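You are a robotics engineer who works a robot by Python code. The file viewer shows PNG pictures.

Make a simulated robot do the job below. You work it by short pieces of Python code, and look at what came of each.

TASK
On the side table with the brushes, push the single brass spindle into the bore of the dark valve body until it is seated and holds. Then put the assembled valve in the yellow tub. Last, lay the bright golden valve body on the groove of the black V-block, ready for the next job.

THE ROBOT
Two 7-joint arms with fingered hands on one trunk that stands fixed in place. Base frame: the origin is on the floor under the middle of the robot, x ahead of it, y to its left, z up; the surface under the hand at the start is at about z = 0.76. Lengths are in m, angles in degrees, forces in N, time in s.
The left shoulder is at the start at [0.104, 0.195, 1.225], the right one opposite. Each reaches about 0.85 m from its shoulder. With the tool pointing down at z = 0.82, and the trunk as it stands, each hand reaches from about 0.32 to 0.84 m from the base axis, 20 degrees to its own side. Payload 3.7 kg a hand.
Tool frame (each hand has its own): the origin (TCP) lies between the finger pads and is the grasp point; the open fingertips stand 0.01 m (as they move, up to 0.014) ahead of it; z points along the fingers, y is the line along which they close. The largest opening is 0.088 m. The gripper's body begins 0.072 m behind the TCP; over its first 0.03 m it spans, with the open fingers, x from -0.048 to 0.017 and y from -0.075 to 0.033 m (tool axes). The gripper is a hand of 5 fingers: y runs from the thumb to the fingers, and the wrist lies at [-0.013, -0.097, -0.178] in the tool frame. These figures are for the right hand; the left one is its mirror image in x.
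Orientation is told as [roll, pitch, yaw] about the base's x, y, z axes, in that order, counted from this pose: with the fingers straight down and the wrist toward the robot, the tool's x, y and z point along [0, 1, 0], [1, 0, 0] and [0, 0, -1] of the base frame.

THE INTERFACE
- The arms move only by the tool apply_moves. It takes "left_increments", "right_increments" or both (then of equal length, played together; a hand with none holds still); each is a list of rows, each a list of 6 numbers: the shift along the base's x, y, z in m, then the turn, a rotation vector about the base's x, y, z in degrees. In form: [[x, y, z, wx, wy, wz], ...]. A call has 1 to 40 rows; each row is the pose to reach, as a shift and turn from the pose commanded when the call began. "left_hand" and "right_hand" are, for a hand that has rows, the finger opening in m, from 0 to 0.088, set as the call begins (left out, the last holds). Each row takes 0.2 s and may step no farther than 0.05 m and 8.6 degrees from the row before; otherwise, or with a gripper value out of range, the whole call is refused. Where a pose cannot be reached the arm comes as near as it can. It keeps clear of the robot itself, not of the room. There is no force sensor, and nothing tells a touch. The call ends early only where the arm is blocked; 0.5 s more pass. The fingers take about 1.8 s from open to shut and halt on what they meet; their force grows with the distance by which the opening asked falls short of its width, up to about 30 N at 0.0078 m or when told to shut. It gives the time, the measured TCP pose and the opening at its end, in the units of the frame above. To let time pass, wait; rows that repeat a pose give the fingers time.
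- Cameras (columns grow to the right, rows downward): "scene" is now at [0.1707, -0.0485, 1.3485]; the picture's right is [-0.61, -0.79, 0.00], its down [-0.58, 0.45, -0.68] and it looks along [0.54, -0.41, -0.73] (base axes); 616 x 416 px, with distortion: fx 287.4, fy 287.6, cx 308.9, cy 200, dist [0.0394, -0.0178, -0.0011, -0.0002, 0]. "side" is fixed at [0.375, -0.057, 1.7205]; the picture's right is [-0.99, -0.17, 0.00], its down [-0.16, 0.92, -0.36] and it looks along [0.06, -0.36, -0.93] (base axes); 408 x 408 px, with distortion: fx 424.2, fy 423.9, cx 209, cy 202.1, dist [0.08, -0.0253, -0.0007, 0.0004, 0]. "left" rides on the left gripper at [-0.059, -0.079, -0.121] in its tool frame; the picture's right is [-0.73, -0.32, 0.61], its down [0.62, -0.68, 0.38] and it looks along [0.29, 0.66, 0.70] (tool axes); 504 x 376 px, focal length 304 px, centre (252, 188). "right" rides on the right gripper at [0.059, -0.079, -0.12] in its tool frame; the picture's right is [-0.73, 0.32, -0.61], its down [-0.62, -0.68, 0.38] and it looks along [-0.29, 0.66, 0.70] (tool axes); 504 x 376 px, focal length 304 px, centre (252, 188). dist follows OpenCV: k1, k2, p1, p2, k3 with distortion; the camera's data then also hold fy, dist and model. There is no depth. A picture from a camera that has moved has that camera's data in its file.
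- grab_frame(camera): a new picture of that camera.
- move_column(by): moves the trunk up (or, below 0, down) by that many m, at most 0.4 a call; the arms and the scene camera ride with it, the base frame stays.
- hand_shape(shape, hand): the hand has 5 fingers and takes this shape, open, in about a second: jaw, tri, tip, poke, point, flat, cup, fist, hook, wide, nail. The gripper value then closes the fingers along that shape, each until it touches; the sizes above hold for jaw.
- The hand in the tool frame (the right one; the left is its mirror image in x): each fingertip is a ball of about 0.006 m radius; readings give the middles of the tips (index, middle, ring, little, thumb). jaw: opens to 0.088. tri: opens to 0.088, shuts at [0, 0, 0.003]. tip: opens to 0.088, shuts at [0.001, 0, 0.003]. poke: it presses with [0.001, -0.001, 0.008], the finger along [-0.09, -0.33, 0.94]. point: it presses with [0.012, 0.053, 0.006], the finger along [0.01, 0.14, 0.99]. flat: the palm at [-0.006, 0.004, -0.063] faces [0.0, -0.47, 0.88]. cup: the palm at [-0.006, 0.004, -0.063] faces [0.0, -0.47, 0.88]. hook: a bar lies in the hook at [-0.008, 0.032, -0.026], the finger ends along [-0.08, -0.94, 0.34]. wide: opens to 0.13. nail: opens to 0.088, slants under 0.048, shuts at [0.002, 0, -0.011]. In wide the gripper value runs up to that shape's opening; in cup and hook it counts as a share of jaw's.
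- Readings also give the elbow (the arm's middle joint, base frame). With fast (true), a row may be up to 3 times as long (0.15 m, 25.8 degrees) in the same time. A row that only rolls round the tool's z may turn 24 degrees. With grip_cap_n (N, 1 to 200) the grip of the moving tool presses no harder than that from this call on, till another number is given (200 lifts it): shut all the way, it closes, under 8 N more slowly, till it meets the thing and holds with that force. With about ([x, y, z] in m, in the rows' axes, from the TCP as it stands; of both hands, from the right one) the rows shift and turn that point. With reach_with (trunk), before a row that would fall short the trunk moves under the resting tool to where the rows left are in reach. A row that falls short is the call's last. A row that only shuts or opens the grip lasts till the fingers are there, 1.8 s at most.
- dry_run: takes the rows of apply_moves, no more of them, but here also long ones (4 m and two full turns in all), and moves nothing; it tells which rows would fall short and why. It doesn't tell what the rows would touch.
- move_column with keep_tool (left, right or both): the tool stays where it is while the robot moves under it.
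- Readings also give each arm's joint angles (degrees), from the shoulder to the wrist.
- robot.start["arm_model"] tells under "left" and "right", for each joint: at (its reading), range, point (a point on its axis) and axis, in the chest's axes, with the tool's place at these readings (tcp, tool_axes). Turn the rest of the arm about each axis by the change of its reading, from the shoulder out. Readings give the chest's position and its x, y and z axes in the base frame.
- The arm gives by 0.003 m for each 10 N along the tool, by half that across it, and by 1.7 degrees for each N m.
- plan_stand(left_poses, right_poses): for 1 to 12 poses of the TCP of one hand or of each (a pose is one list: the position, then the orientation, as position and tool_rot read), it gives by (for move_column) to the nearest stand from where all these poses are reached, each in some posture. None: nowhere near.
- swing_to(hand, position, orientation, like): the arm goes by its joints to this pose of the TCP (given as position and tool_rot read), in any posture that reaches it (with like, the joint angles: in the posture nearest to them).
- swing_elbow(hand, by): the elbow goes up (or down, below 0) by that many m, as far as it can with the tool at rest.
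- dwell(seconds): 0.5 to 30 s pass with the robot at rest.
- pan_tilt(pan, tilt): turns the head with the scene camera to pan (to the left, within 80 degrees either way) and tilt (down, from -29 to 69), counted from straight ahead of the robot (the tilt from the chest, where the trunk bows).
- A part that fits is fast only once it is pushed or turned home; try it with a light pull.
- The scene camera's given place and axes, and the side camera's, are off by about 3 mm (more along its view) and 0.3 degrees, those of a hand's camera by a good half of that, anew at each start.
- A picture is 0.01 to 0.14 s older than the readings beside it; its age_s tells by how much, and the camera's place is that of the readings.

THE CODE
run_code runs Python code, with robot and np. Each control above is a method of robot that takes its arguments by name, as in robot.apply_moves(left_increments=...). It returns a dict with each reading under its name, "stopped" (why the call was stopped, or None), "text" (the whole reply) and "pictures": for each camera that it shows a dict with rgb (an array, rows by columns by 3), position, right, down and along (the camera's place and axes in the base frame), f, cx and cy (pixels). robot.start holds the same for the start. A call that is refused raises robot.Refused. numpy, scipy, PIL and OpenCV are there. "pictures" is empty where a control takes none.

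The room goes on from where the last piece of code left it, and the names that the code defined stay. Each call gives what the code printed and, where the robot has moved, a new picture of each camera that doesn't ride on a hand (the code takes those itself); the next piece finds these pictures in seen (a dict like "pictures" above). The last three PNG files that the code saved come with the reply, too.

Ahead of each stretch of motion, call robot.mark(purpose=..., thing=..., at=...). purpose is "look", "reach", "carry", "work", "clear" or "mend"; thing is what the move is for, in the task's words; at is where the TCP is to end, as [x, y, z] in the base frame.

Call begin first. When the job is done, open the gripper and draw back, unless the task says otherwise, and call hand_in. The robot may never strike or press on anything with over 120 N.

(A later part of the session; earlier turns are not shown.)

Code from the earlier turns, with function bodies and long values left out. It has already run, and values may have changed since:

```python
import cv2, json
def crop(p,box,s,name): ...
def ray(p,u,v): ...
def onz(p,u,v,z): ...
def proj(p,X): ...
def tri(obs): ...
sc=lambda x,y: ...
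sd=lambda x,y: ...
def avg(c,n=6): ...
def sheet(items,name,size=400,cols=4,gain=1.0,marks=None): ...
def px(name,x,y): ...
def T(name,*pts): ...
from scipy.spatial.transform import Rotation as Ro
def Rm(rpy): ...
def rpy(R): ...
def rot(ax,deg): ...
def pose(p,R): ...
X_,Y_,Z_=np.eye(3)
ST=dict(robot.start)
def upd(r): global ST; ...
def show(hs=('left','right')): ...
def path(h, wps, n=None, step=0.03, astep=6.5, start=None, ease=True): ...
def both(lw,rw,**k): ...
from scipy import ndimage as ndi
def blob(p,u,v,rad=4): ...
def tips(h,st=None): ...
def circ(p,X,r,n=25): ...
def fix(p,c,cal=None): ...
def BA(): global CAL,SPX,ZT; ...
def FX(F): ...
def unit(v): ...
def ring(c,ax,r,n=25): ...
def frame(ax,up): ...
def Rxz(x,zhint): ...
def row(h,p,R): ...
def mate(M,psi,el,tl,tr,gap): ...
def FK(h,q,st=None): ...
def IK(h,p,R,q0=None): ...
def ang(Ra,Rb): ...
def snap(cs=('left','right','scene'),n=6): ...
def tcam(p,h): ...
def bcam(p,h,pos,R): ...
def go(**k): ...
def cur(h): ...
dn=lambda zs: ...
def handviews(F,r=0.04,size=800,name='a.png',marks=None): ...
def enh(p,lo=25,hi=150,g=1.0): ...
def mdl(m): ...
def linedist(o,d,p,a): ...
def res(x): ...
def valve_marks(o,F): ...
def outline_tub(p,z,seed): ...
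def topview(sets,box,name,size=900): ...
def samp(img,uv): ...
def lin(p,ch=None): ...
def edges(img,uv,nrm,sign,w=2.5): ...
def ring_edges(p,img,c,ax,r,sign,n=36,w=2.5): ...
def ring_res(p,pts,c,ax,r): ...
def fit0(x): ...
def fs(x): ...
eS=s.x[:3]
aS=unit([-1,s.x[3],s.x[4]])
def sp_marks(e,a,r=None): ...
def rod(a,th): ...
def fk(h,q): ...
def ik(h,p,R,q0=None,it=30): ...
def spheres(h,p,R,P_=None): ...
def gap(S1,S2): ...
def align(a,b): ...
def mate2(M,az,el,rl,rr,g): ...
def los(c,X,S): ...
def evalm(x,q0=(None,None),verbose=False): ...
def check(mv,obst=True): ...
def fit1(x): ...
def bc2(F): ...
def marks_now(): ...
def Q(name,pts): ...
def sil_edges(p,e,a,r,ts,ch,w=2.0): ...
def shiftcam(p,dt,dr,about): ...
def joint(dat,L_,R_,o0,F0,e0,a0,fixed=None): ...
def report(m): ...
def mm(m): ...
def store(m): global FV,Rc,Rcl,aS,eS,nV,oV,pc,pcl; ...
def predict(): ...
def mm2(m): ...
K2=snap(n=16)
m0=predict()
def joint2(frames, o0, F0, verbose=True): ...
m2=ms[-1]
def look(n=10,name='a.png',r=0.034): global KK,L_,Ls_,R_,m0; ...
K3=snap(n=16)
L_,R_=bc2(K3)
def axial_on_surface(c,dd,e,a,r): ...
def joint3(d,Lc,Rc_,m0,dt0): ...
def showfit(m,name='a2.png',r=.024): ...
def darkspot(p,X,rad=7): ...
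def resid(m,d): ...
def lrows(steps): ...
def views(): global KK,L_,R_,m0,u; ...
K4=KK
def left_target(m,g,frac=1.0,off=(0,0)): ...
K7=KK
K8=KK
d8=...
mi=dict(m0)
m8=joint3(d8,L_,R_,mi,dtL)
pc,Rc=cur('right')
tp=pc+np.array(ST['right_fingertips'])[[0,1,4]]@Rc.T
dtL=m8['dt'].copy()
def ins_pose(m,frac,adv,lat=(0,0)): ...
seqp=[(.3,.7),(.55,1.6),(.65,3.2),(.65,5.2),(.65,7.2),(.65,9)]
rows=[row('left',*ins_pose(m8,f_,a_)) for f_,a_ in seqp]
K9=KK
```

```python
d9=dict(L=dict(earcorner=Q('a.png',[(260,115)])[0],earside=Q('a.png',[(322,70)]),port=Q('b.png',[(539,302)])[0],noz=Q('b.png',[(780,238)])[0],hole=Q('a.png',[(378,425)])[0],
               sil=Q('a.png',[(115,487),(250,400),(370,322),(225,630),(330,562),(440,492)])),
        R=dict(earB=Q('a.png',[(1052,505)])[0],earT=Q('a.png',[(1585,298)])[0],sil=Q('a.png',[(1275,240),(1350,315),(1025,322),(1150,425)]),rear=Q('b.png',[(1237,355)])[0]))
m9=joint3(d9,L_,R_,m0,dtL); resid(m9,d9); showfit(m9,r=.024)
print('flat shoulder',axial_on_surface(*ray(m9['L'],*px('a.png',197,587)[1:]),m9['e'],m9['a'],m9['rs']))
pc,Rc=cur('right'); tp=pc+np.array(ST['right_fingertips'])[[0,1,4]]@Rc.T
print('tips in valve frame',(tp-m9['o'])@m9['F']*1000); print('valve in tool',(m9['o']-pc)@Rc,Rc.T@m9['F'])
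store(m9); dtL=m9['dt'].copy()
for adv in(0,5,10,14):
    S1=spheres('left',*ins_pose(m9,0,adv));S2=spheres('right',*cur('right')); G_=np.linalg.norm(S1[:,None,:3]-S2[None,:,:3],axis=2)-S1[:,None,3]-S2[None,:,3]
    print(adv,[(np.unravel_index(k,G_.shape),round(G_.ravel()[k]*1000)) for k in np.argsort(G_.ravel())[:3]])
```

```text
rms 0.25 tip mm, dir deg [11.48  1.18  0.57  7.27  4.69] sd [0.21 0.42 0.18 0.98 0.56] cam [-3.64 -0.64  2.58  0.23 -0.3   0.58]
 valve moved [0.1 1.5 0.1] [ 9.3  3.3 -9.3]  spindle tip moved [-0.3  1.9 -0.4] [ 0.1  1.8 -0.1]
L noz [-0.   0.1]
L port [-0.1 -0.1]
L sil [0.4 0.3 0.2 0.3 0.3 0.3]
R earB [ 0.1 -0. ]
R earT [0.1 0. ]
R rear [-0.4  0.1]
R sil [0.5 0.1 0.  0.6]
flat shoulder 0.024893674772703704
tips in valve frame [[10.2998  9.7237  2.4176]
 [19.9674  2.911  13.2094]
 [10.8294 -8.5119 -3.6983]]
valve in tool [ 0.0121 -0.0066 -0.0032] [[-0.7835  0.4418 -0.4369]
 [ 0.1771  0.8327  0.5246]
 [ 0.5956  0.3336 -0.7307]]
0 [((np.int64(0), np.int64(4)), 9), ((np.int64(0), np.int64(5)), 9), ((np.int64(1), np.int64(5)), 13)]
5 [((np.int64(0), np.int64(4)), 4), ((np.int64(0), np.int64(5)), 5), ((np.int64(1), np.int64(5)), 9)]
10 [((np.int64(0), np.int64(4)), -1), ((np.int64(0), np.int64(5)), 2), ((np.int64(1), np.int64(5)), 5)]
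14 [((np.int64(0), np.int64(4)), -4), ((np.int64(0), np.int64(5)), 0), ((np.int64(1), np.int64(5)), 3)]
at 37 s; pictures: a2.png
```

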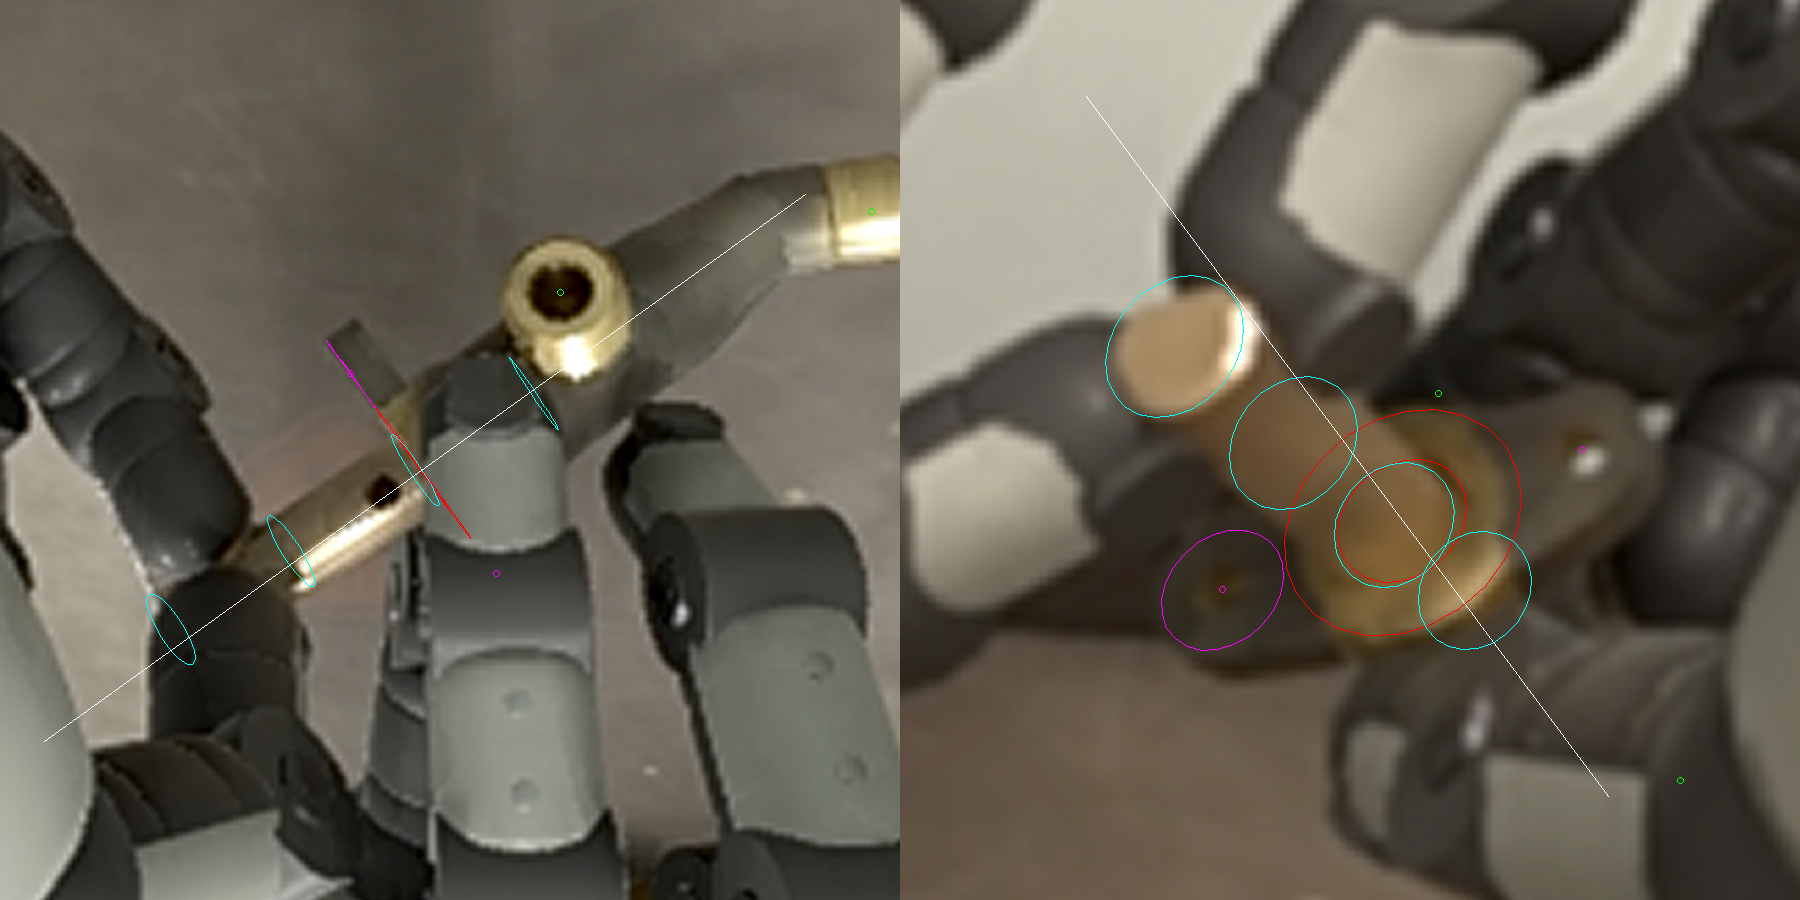

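```python
def ins_pose(m,frac,adv,roll=0):
    pl_,Rl_=cur('left'); a=m['a']; F=m['F']
    piv=m['e']-a*((m['e']-m['o'])@F[:,0])/(a@F[:,0])
    dR=Ro.from_rotvec(Ro.from_matrix(align(a,F[:,0])).as_rotvec()*frac).as_matrix(); a2=dR@a; dR=rot(-a2,roll)@dR
    return piv+dR@(pl_-piv)+a2*adv/1000,dR@Rl_
def finespheres(h,p,R):
    t=np.array(ST[h+'_fingertips']); s=-1 if h=='left' else 1
    if h=='left': S=[(*t[0],.006),(*t[4],.007),(-.002,-.017,-.014,.007),(-.002,-.026,-.017,.008),(-.002,-.03,-.028,.008),(-.003,.014,-.016,.0065),(-.004,.024,-.024,.008)]
    else: S=[(*t[0],.006),(*t[4],.007),(.008,.011,-.004,.0065),(.008,.017,-.012,.0075),(.008,.025,-.026,.008),(.008,.032,-.042,.009),(0,-.02,-.006,.008),(0,-.025,-.018,.008)]
    S=np.array(S); S[:,:3]=p+S[:,:3]@R.T; return S
for frac in(0,.4):
  for roll in(-30,-15,0,15,30):
    pose_=ins_pose(m9,frac,10,roll); ql,e1,ml,Pl=ik('left',*pose_,it=12)
    S1=spheres('left',*pose_,Pl);S2=spheres('right',*cur('right'))
    print(frac,roll,'finger gap',round(gap(finespheres('left',*pose_),finespheres('right',*cur('right')))*1000,1),'rest',round(gap(S1[6:],S2[6:])*1000),'low',round((S1[:,2]-S1[:,3]).min(),3),'marg',round(ml))
S1=finespheres('left',*cur('left')); S1[:,:3]+=dtL[:3]/1e3; S2=finespheres('right',*cur('right'))
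sheet([(enh(m9['L'],5,220,1.4),m9['o'],.045)],'c.png',800,1,marks=[(circ(m9['L'],s[:3],s[3]),'white') for s in np.vstack([S1,S2])])
sheet([(enh(R_,5,220,1.4),m9['o'],.045)],'d.png',800,1,marks=[(circ(R_,s[:3],s[3]),'white') for s in np.vstack([S1,S2])])
```

```text
0 -30 finger gap -4.2 rest 31 low 0.831 marg 1
0 -15 finger gap -0.7 rest 46 low 0.826 marg 11
0 0 finger gap -0.4 rest 55 low 0.818 marg 19
0 15 finger gap 2.5 rest 61 low 0.806 marg 25
0 30 finger gap 4.6 rest 66 low 0.793 marg 29
0.4 -30 finger gap -6.0 rest 31 low 0.831 marg 0
0.4 -15 finger gap -2.1 rest 45 low 0.826 marg 9
0.4 0 finger gap -1.8 rest 53 low 0.819 marg 17
0.4 15 finger gap 1.3 rest 60 low 0.807 marg 24
0.4 30 finger gap 4.7 rest 65 low 0.795 marg 28
at 37 s; pictures: c.png, d.png
```

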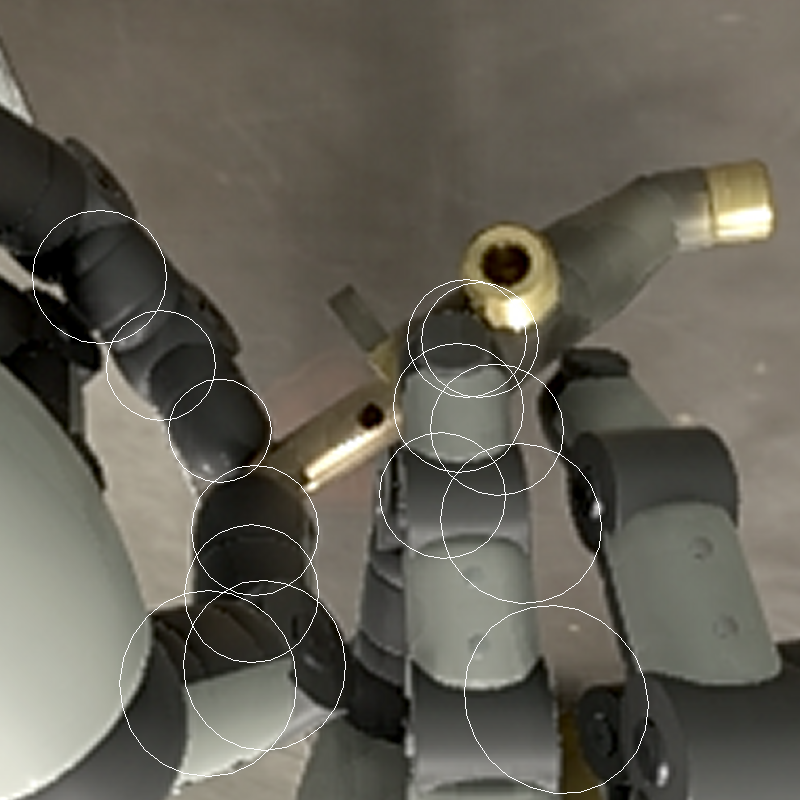

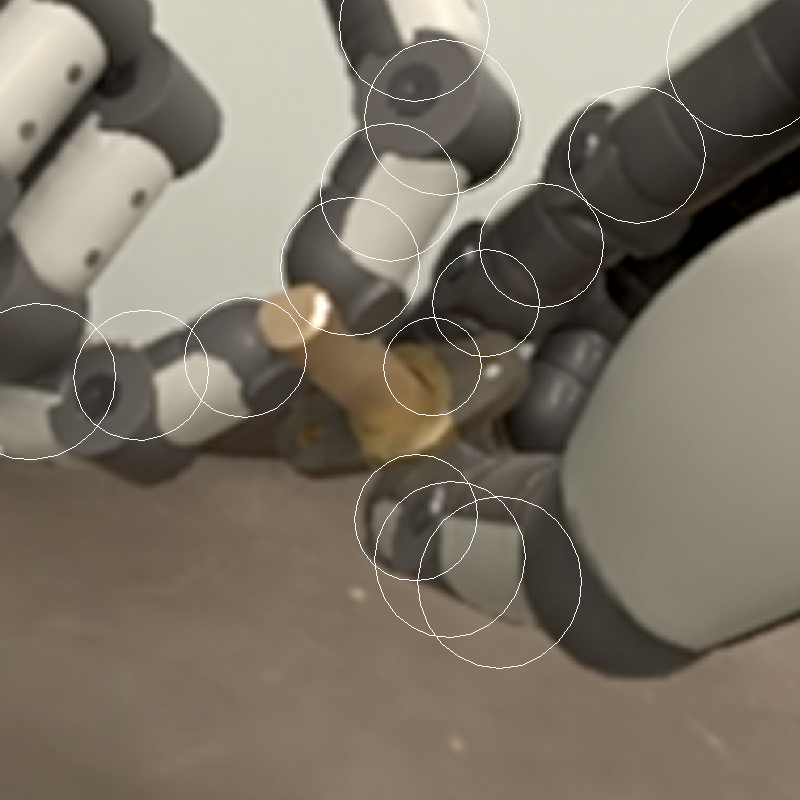

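```python
for roll in(20,35):
    S1=spheres('left',*ins_pose(m9,0.3,10,roll)); k=np.argsort(S1[:,2]-S1[:,3])[:3]; print(roll,k,S1[k],S1[14])
rows=[row('left',*ins_pose(m9,f_,a_,r_)) for f_,a_,r_ in[(.1,.5,3),(.2,1.5,8),(.3,2.5,13),(.3,3.6,17),(.3,4.8,20),(.3,6,21)]]
robot.mark(purpose='work',thing='brass spindle into the bore of the dark valve body',at=[float(v) for v in ins_pose(m9,.3,10,21)[0]])
go(left_increments=rows); show(); print(np.array(ST['right_fingertips'])[[0,1,4]].ravel(),np.array(ST['left_fingertips'])[[0,4]].ravel())
views(); K10=KK
```

```text
20 [8 7 6] [[ 0.5626 -0.1731  0.8147  0.012 ]
 [ 0.5608 -0.188   0.8135  0.01  ]
 [ 0.5595 -0.2032  0.8167  0.009 ]] [ 0.6911 -0.1422  0.8836  0.025 ]
35 [8 7 6] [[ 0.5502 -0.1824  0.8028  0.012 ]
 [ 0.5505 -0.1974  0.8047  0.01  ]
 [ 0.5518 -0.2116  0.8109  0.009 ]] [ 0.6769 -0.121   0.8516  0.025 ]
t 39.0 stopped None
left [0.5565, -0.2446, 0.8502] [90.8, 55.9, 167.9] 0.0003 nail J [89.0, 3.5, -79.1, 70.2, 117.9, -64.1, 143.3] elb [0.4839, 0.1854, 0.9644]
right [0.5836, -0.2514, 0.8405] [27.1, -34.9, 6.6] 0.0058 tri J [40.8, 84.3, -51.9, 122.6, 107.2, 19.8, -17.7] elb [0.2195, -0.5249, 1.0688]
[ 0.0071  0.0056  0.0047 -0.0074  0.0059 -0.0007 -0.0006 -0.0115  0.002 ] [-0.0044  0.0047 -0.0109 -0.0037 -0.0092 -0.0111]
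at 39 s; pictures: scene, side, a.png, b.png
```

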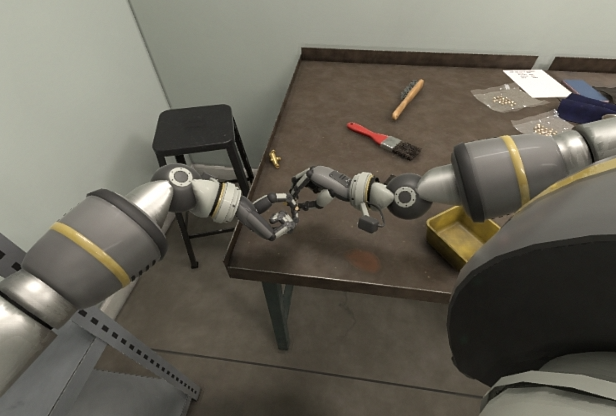

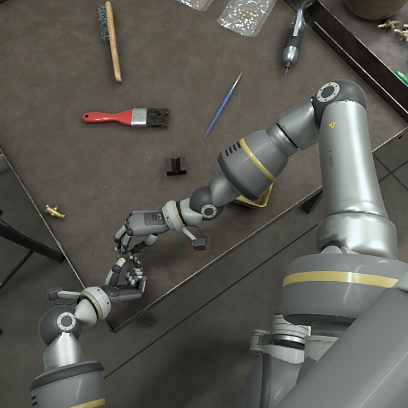

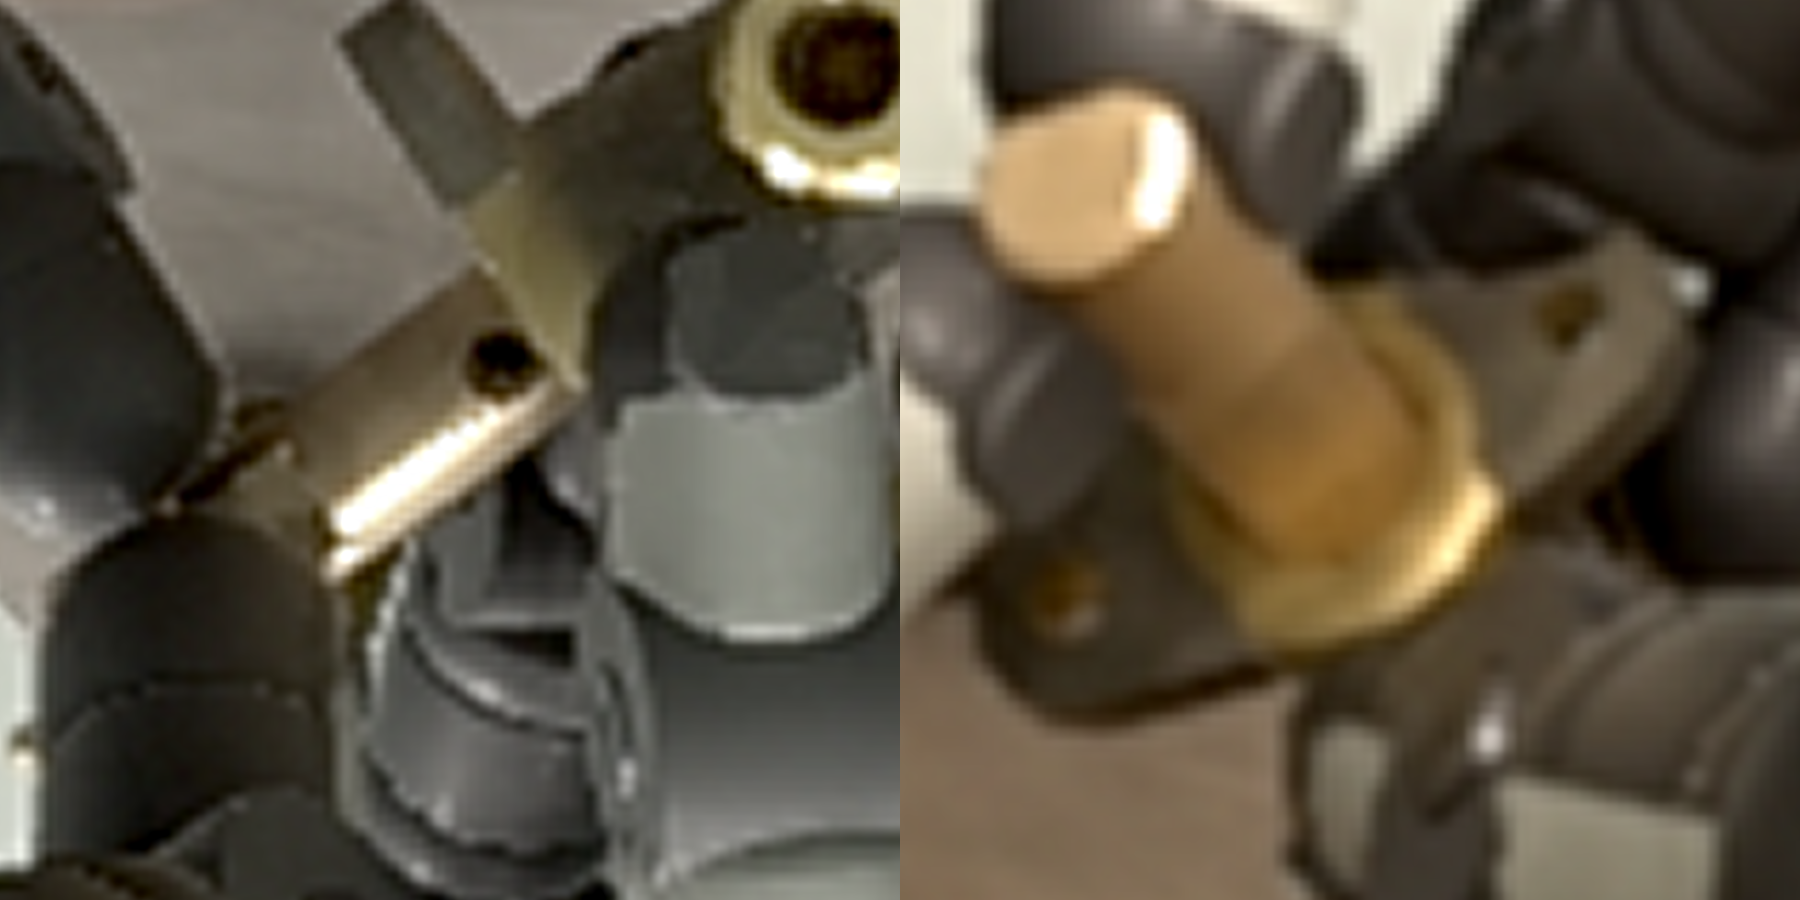

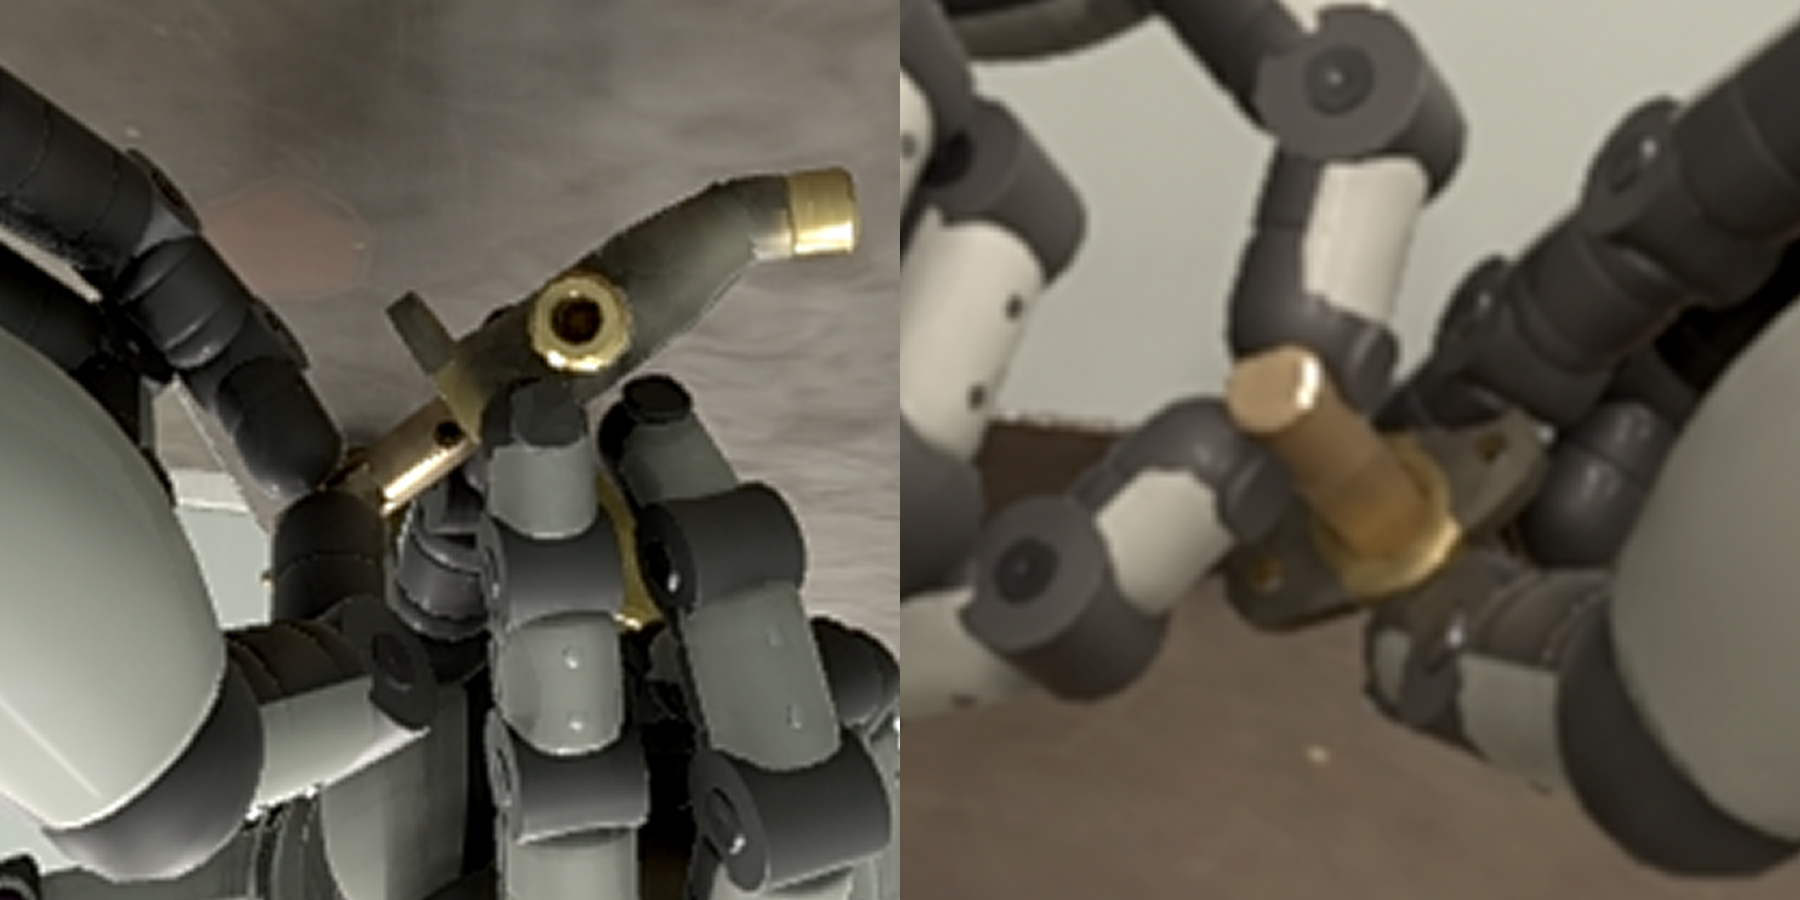

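```python
d10=dict(L=dict(earcorner=Q('a.png',[(334,40)])[0],earside=Q('a.png',[(392,-0+2)]),port=Q('b.png',[(578,320)])[0],noz=Q('b.png',[(822,213)])[0],hole=Q('a.png',[(500,362)])[0],
               sil=Q('a.png',[(290,402),(380,335),(468,268),(345,578),(460,490),(575,402)])),
        R=dict(earB=Q('a.png',[(1068,597)])[0],earT=Q('a.png',[(1568,316)])[0],sil=Q('a.png',[(1295,260),(1360,350),(1135,410),(1215,510)]),rear=Q('b.png',[(1272,388)])[0]))
m10=joint3(d10,L_,R_,m0,dtL); resid(m10,d10); showfit(m10,r=.024)
pc,Rc=cur('right'); tp=pc+np.array(ST['right_fingertips'])[[0,1,4]]@Rc.T
print('tips in valve frame',(tp-m10['o'])@m10['F']*1000); print('valve in tool',(m10['o']-pc)@Rc,Rc.T@m10['F'])
def bgshift(Fa,Fb,box,c='right'):
    x0,y0,x1,y1=box; g=[(lambda z:(ndi.gaussian_filter(z,.8)-ndi.gaussian_filter(z,4)))(F[c]['rgb'].astype(np.float32).mean(2))[y0:y1,x0:x1].astype(np.float32) for F in(Fa,Fb)]
    return np.round(cv2.findTransformECC(g[0],g[1],np.eye(2,3,dtype=np.float32),cv2.MOTION_TRANSLATION,(3,50,1e-5),None,1)[1][:,2],2)
for nm,F in(('K3',K3),('K4',K4),('K7',K7),('K8',K8),('K9',K9),('K10',K10)): print(nm,bgshift(K2,F,(190,300,480,372)),bgshift(K2,F,(340,5,420,110)))
print(proj(R_,m10['o']+[0.05,0,-.08])-proj(R_,m10['o']+[0.05,0,-.08]+m10['F'][:,0]*.001))
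```

```text
rms 0.22 tip mm, dir deg [12.5  -2.62 -0.42 -1.06 -1.86] sd [0.23 0.91 0.17 1.58 0.47] cam [-4.99 -0.    3.75  0.36 -0.18  0.65]
 valve moved [ 2.6  0.6 -1.3] [-9.1 -1.3  2.2]  spindle tip moved [-2.3 -2.8 -1.6] [ 0.3 -4.1 -3.9]
L noz [-0.3  0.1]
L port [-0.   0.1]
L sil [ 0.2  0.  -0.  -0.  -0.1 -0.1]
R earB [ 0.2 -0. ]
R earT [ 0.2 -0.1]
R rear [ 1.  -0.7]
R sil [0.3 0.4 0.2 0.3]
tips in valve frame [[ 8.7003  8.861   5.3715]
 [16.7729 -0.9474 14.2106]
 [ 9.2841 -8.9082 -1.1788]]
valve in tool [ 0.0109 -0.0063 -0.0006] [[-0.7735  0.5339 -0.3416]
 [ 0.2203  0.7319  0.6448]
 [ 0.5943  0.4235 -0.6837]]
K3 [-0.09 -0.5 ] [-0.4  -0.07]
K4 [-0.23 -0.91] [ 0.08 -0.17]
K7 [-0.06 -0.29] [-0.01 -0.13]
K8 [-0.15 -0.71] [-0.65  1.13]
K9 [-0.23 -0.97] [-0.05  0.07]
K10 [-0.2  -0.74] [-1.02  1.03]
[[-0.5476 -0.3209]]
at 39 s; pictures: a2.png
```

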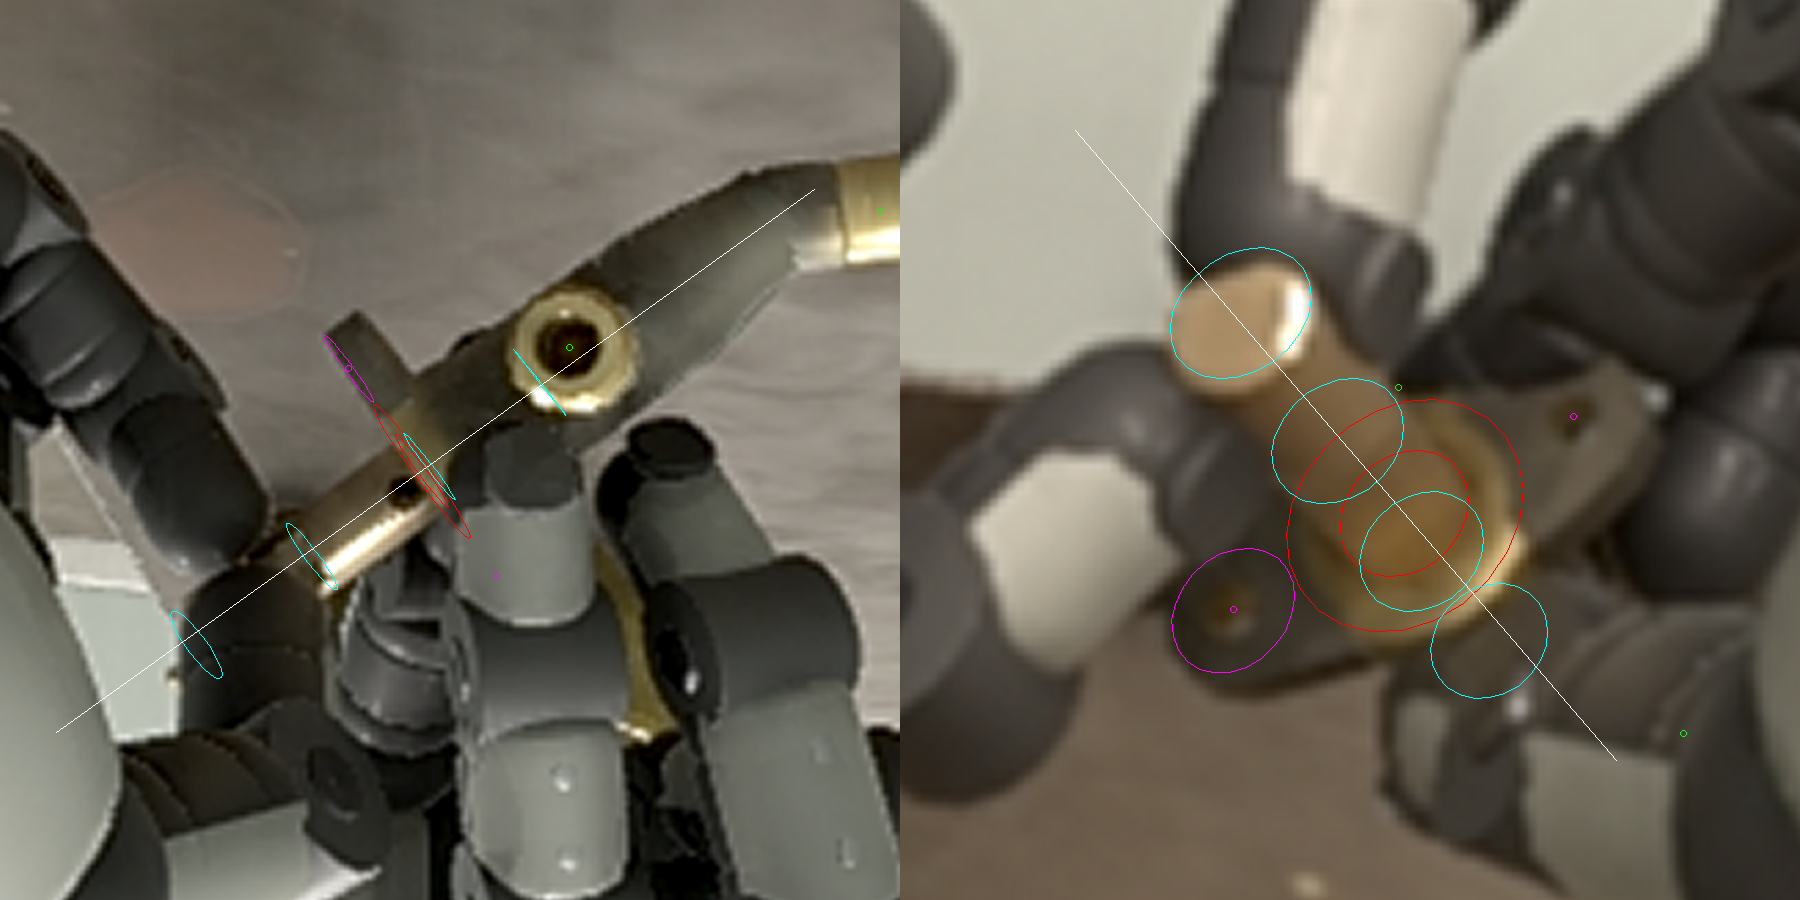

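```python
apush=unit(m0['a']+m10['a']+m10['F'][:,0]); print(apush,m0['a'],m10['a'],m10['F'][:,0])
for nm,F in(('K7',K7),('K9',K9),('K10',K10)):
    print(nm,darkspot(tcam(F['left'],'left'),eS-.015*aS,5))
def push(ds,**k):
    return go(left_increments=[list(map(float,apush*d/1000))+[0,0,0] for d in ds],**k)
push([0,1.4,2.8,4],right_increments=dn([0]*4),grip_cap_n=24); show(); print(np.array(ST['right_fingertips'])[[0,1,4]].ravel(),np.array(ST['left_fingertips'])[[0,4]].ravel())
views(); K11=KK
```

```text
[ 0.735  -0.3244 -0.5955] [ 0.7681 -0.322  -0.5534] [ 0.7061 -0.3225 -0.6304] [ 0.7287 -0.3278 -0.6012]
K7 [282.4837 222.4526]
K9 [273.631  225.3417]
K10 [284.9635 233.453 ]
t 40.3 stopped None
left [0.5609, -0.2439, 0.8474] [90.6, 55.7, 167.9] 0.0002 nail J [88.9, 3.0, -79.0, 68.7, 118.1, -64.6, 142.6] elb [0.4819, 0.1817, 0.9611]
right [0.5846, -0.2514, 0.8417] [27.1, -35.1, 6.8] 0.0 tri J [40.8, 84.5, -51.8, 122.7, 106.9, 19.9, -17.4] elb [0.2178, -0.5248, 1.0682]
[ 0.0059  0.0006  0.0026 -0.0094  0.0049  0.0037 -0.0038  0.0014  0.0008] [-0.0035  0.0049 -0.0107 -0.0069 -0.0055 -0.0128]
at 40 s; pictures: scene, side, a.png, b.png
```

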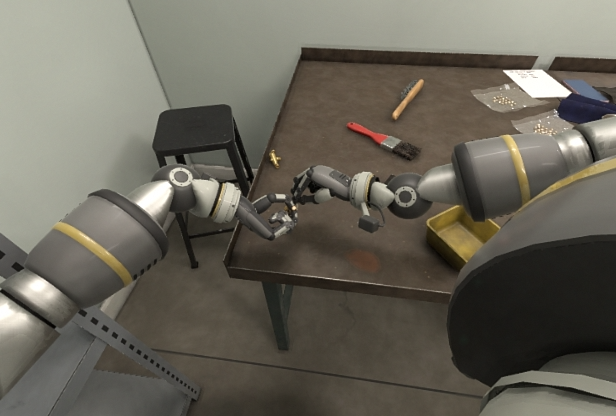

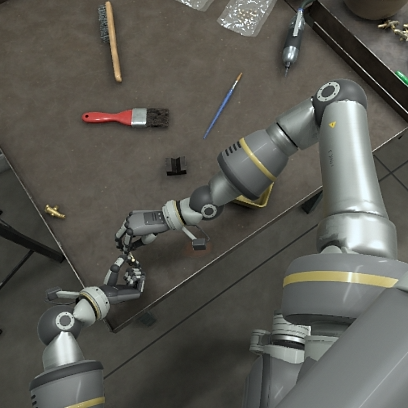

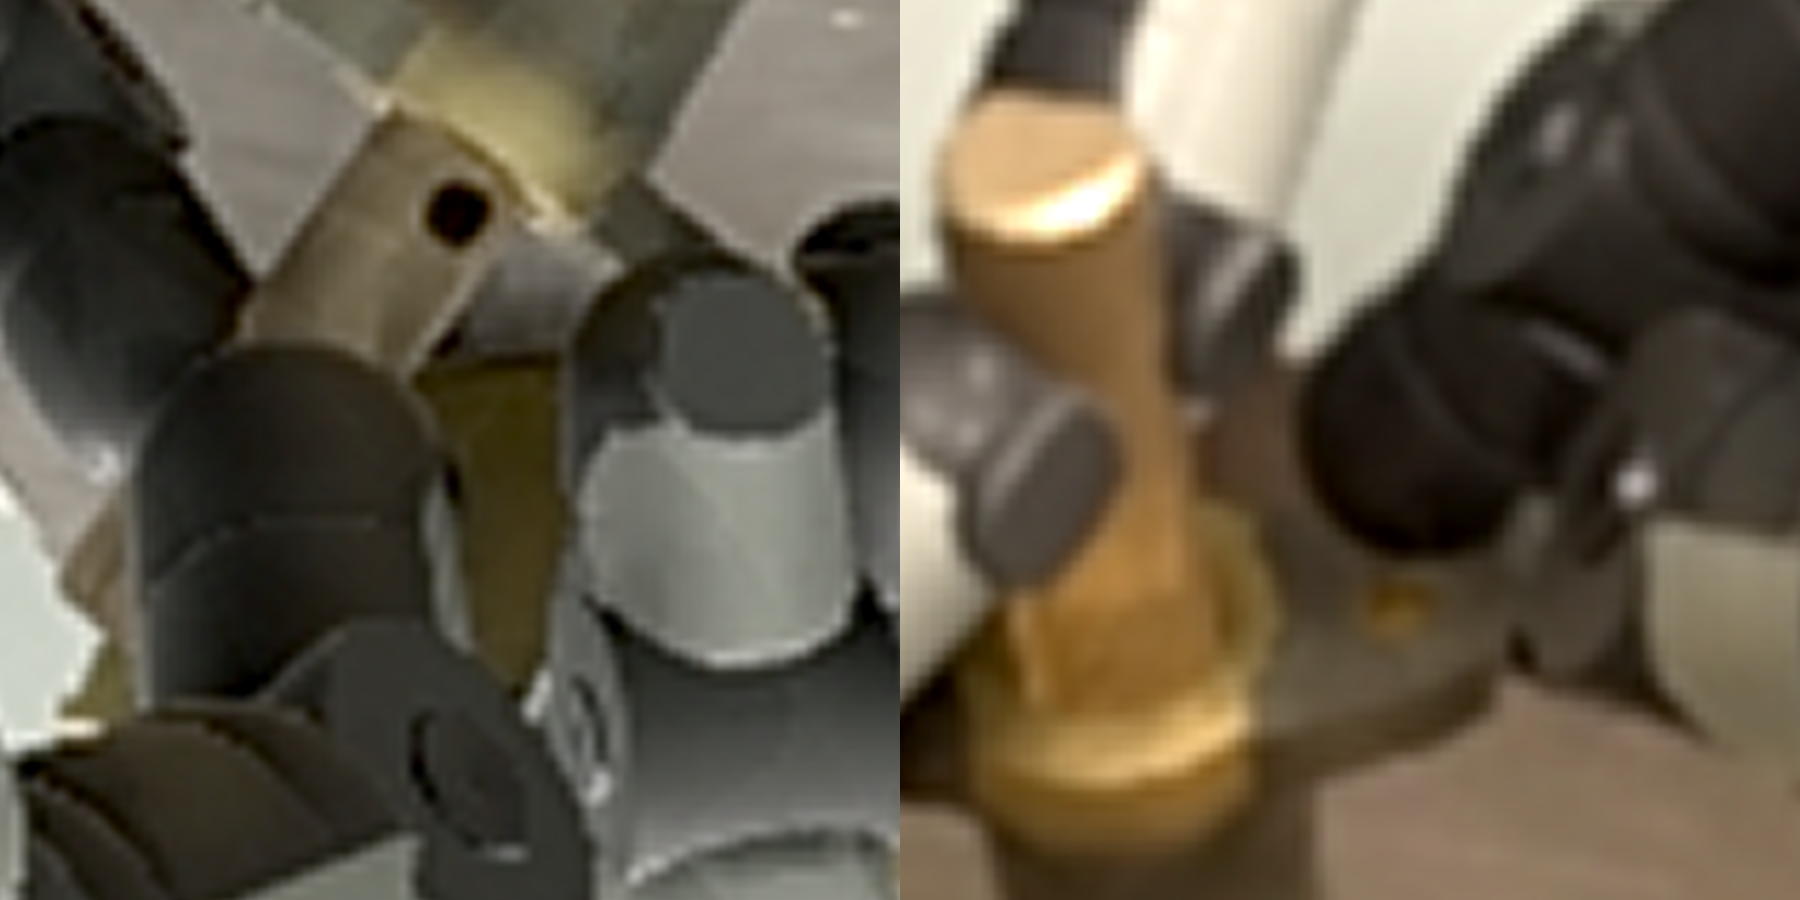

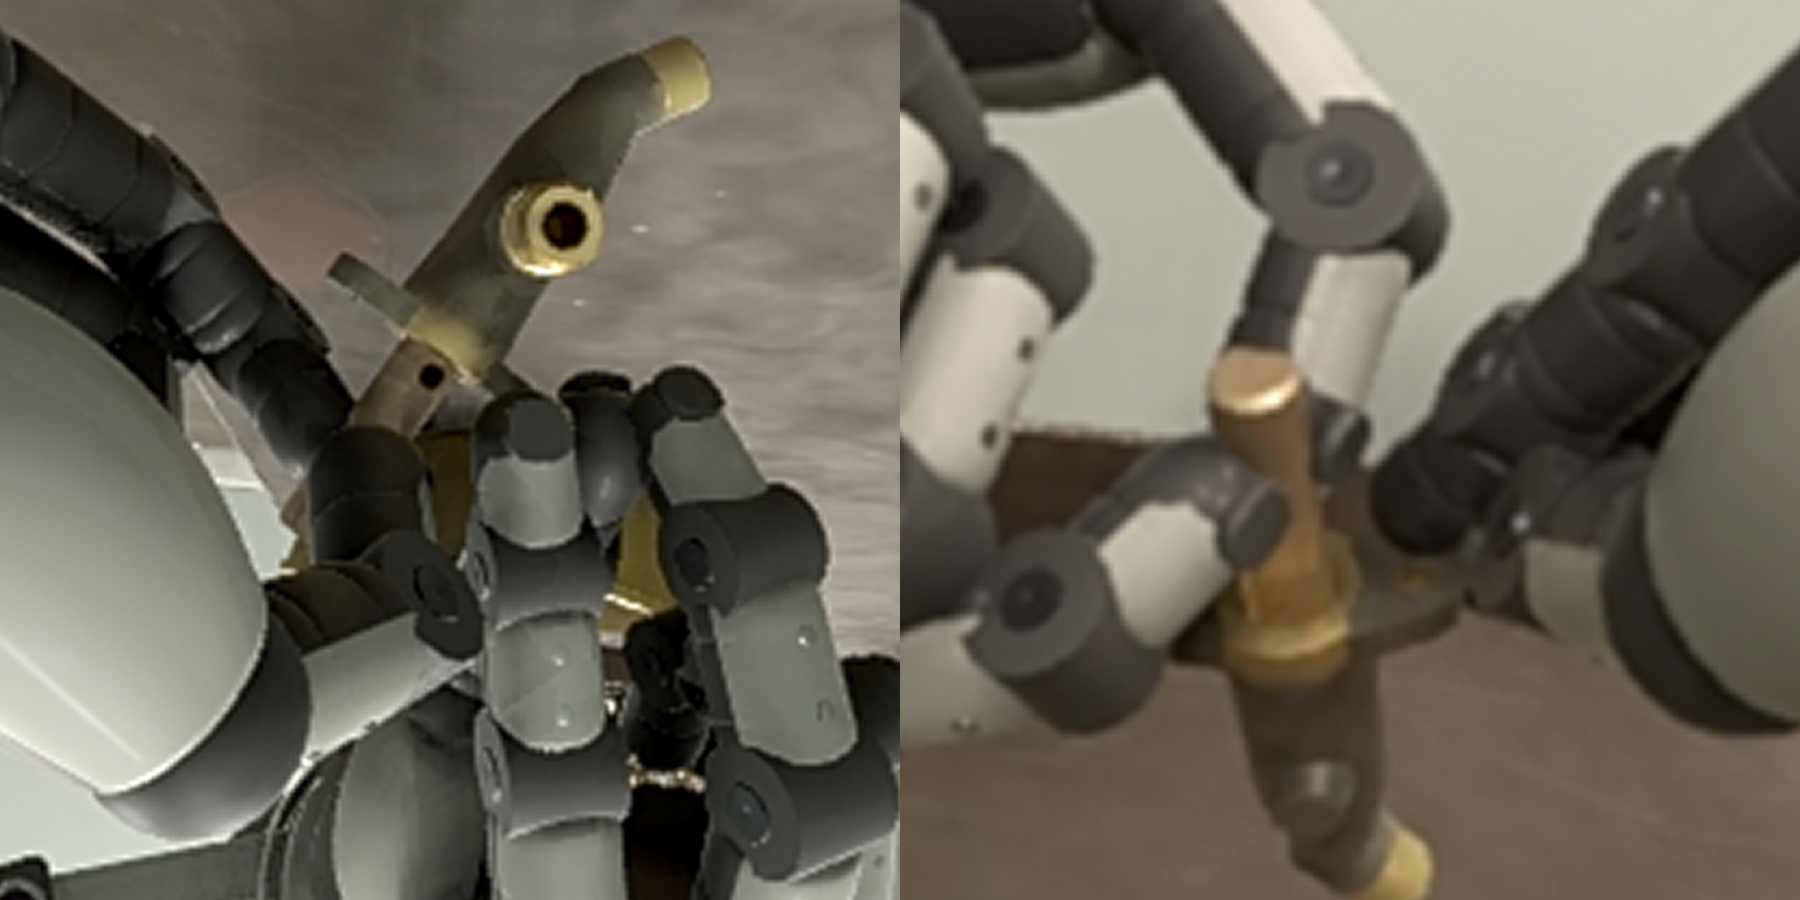

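```python
c1=onz(L_,*px('b.png',440,345)[1:],0.84)
cen=tri([px('b.png',440,345),px('b.png',1290,600)])[0]; print(cen)
sheet([(enh(L_,5,200,1.4),cen+[0.004,-.003,-.008],0.04),(enh(R_,5,200,1.3),cen+[0.002,-.002,-.006],0.04)],'a.png',900,2)
sheet([(enh(KK['scene'],5,200,1.3),cen,0.05),(enh(fix(avg('side'),'side'),5,200,1.3),cen,0.05)],'b.png',700,2)
crop(KK['right'],(0,0,504,376),2,'right.png')
```

```text
[ 0.5762 -0.2381  0.8304]
at 40 s; pictures: a.png, b.png, right.png
```

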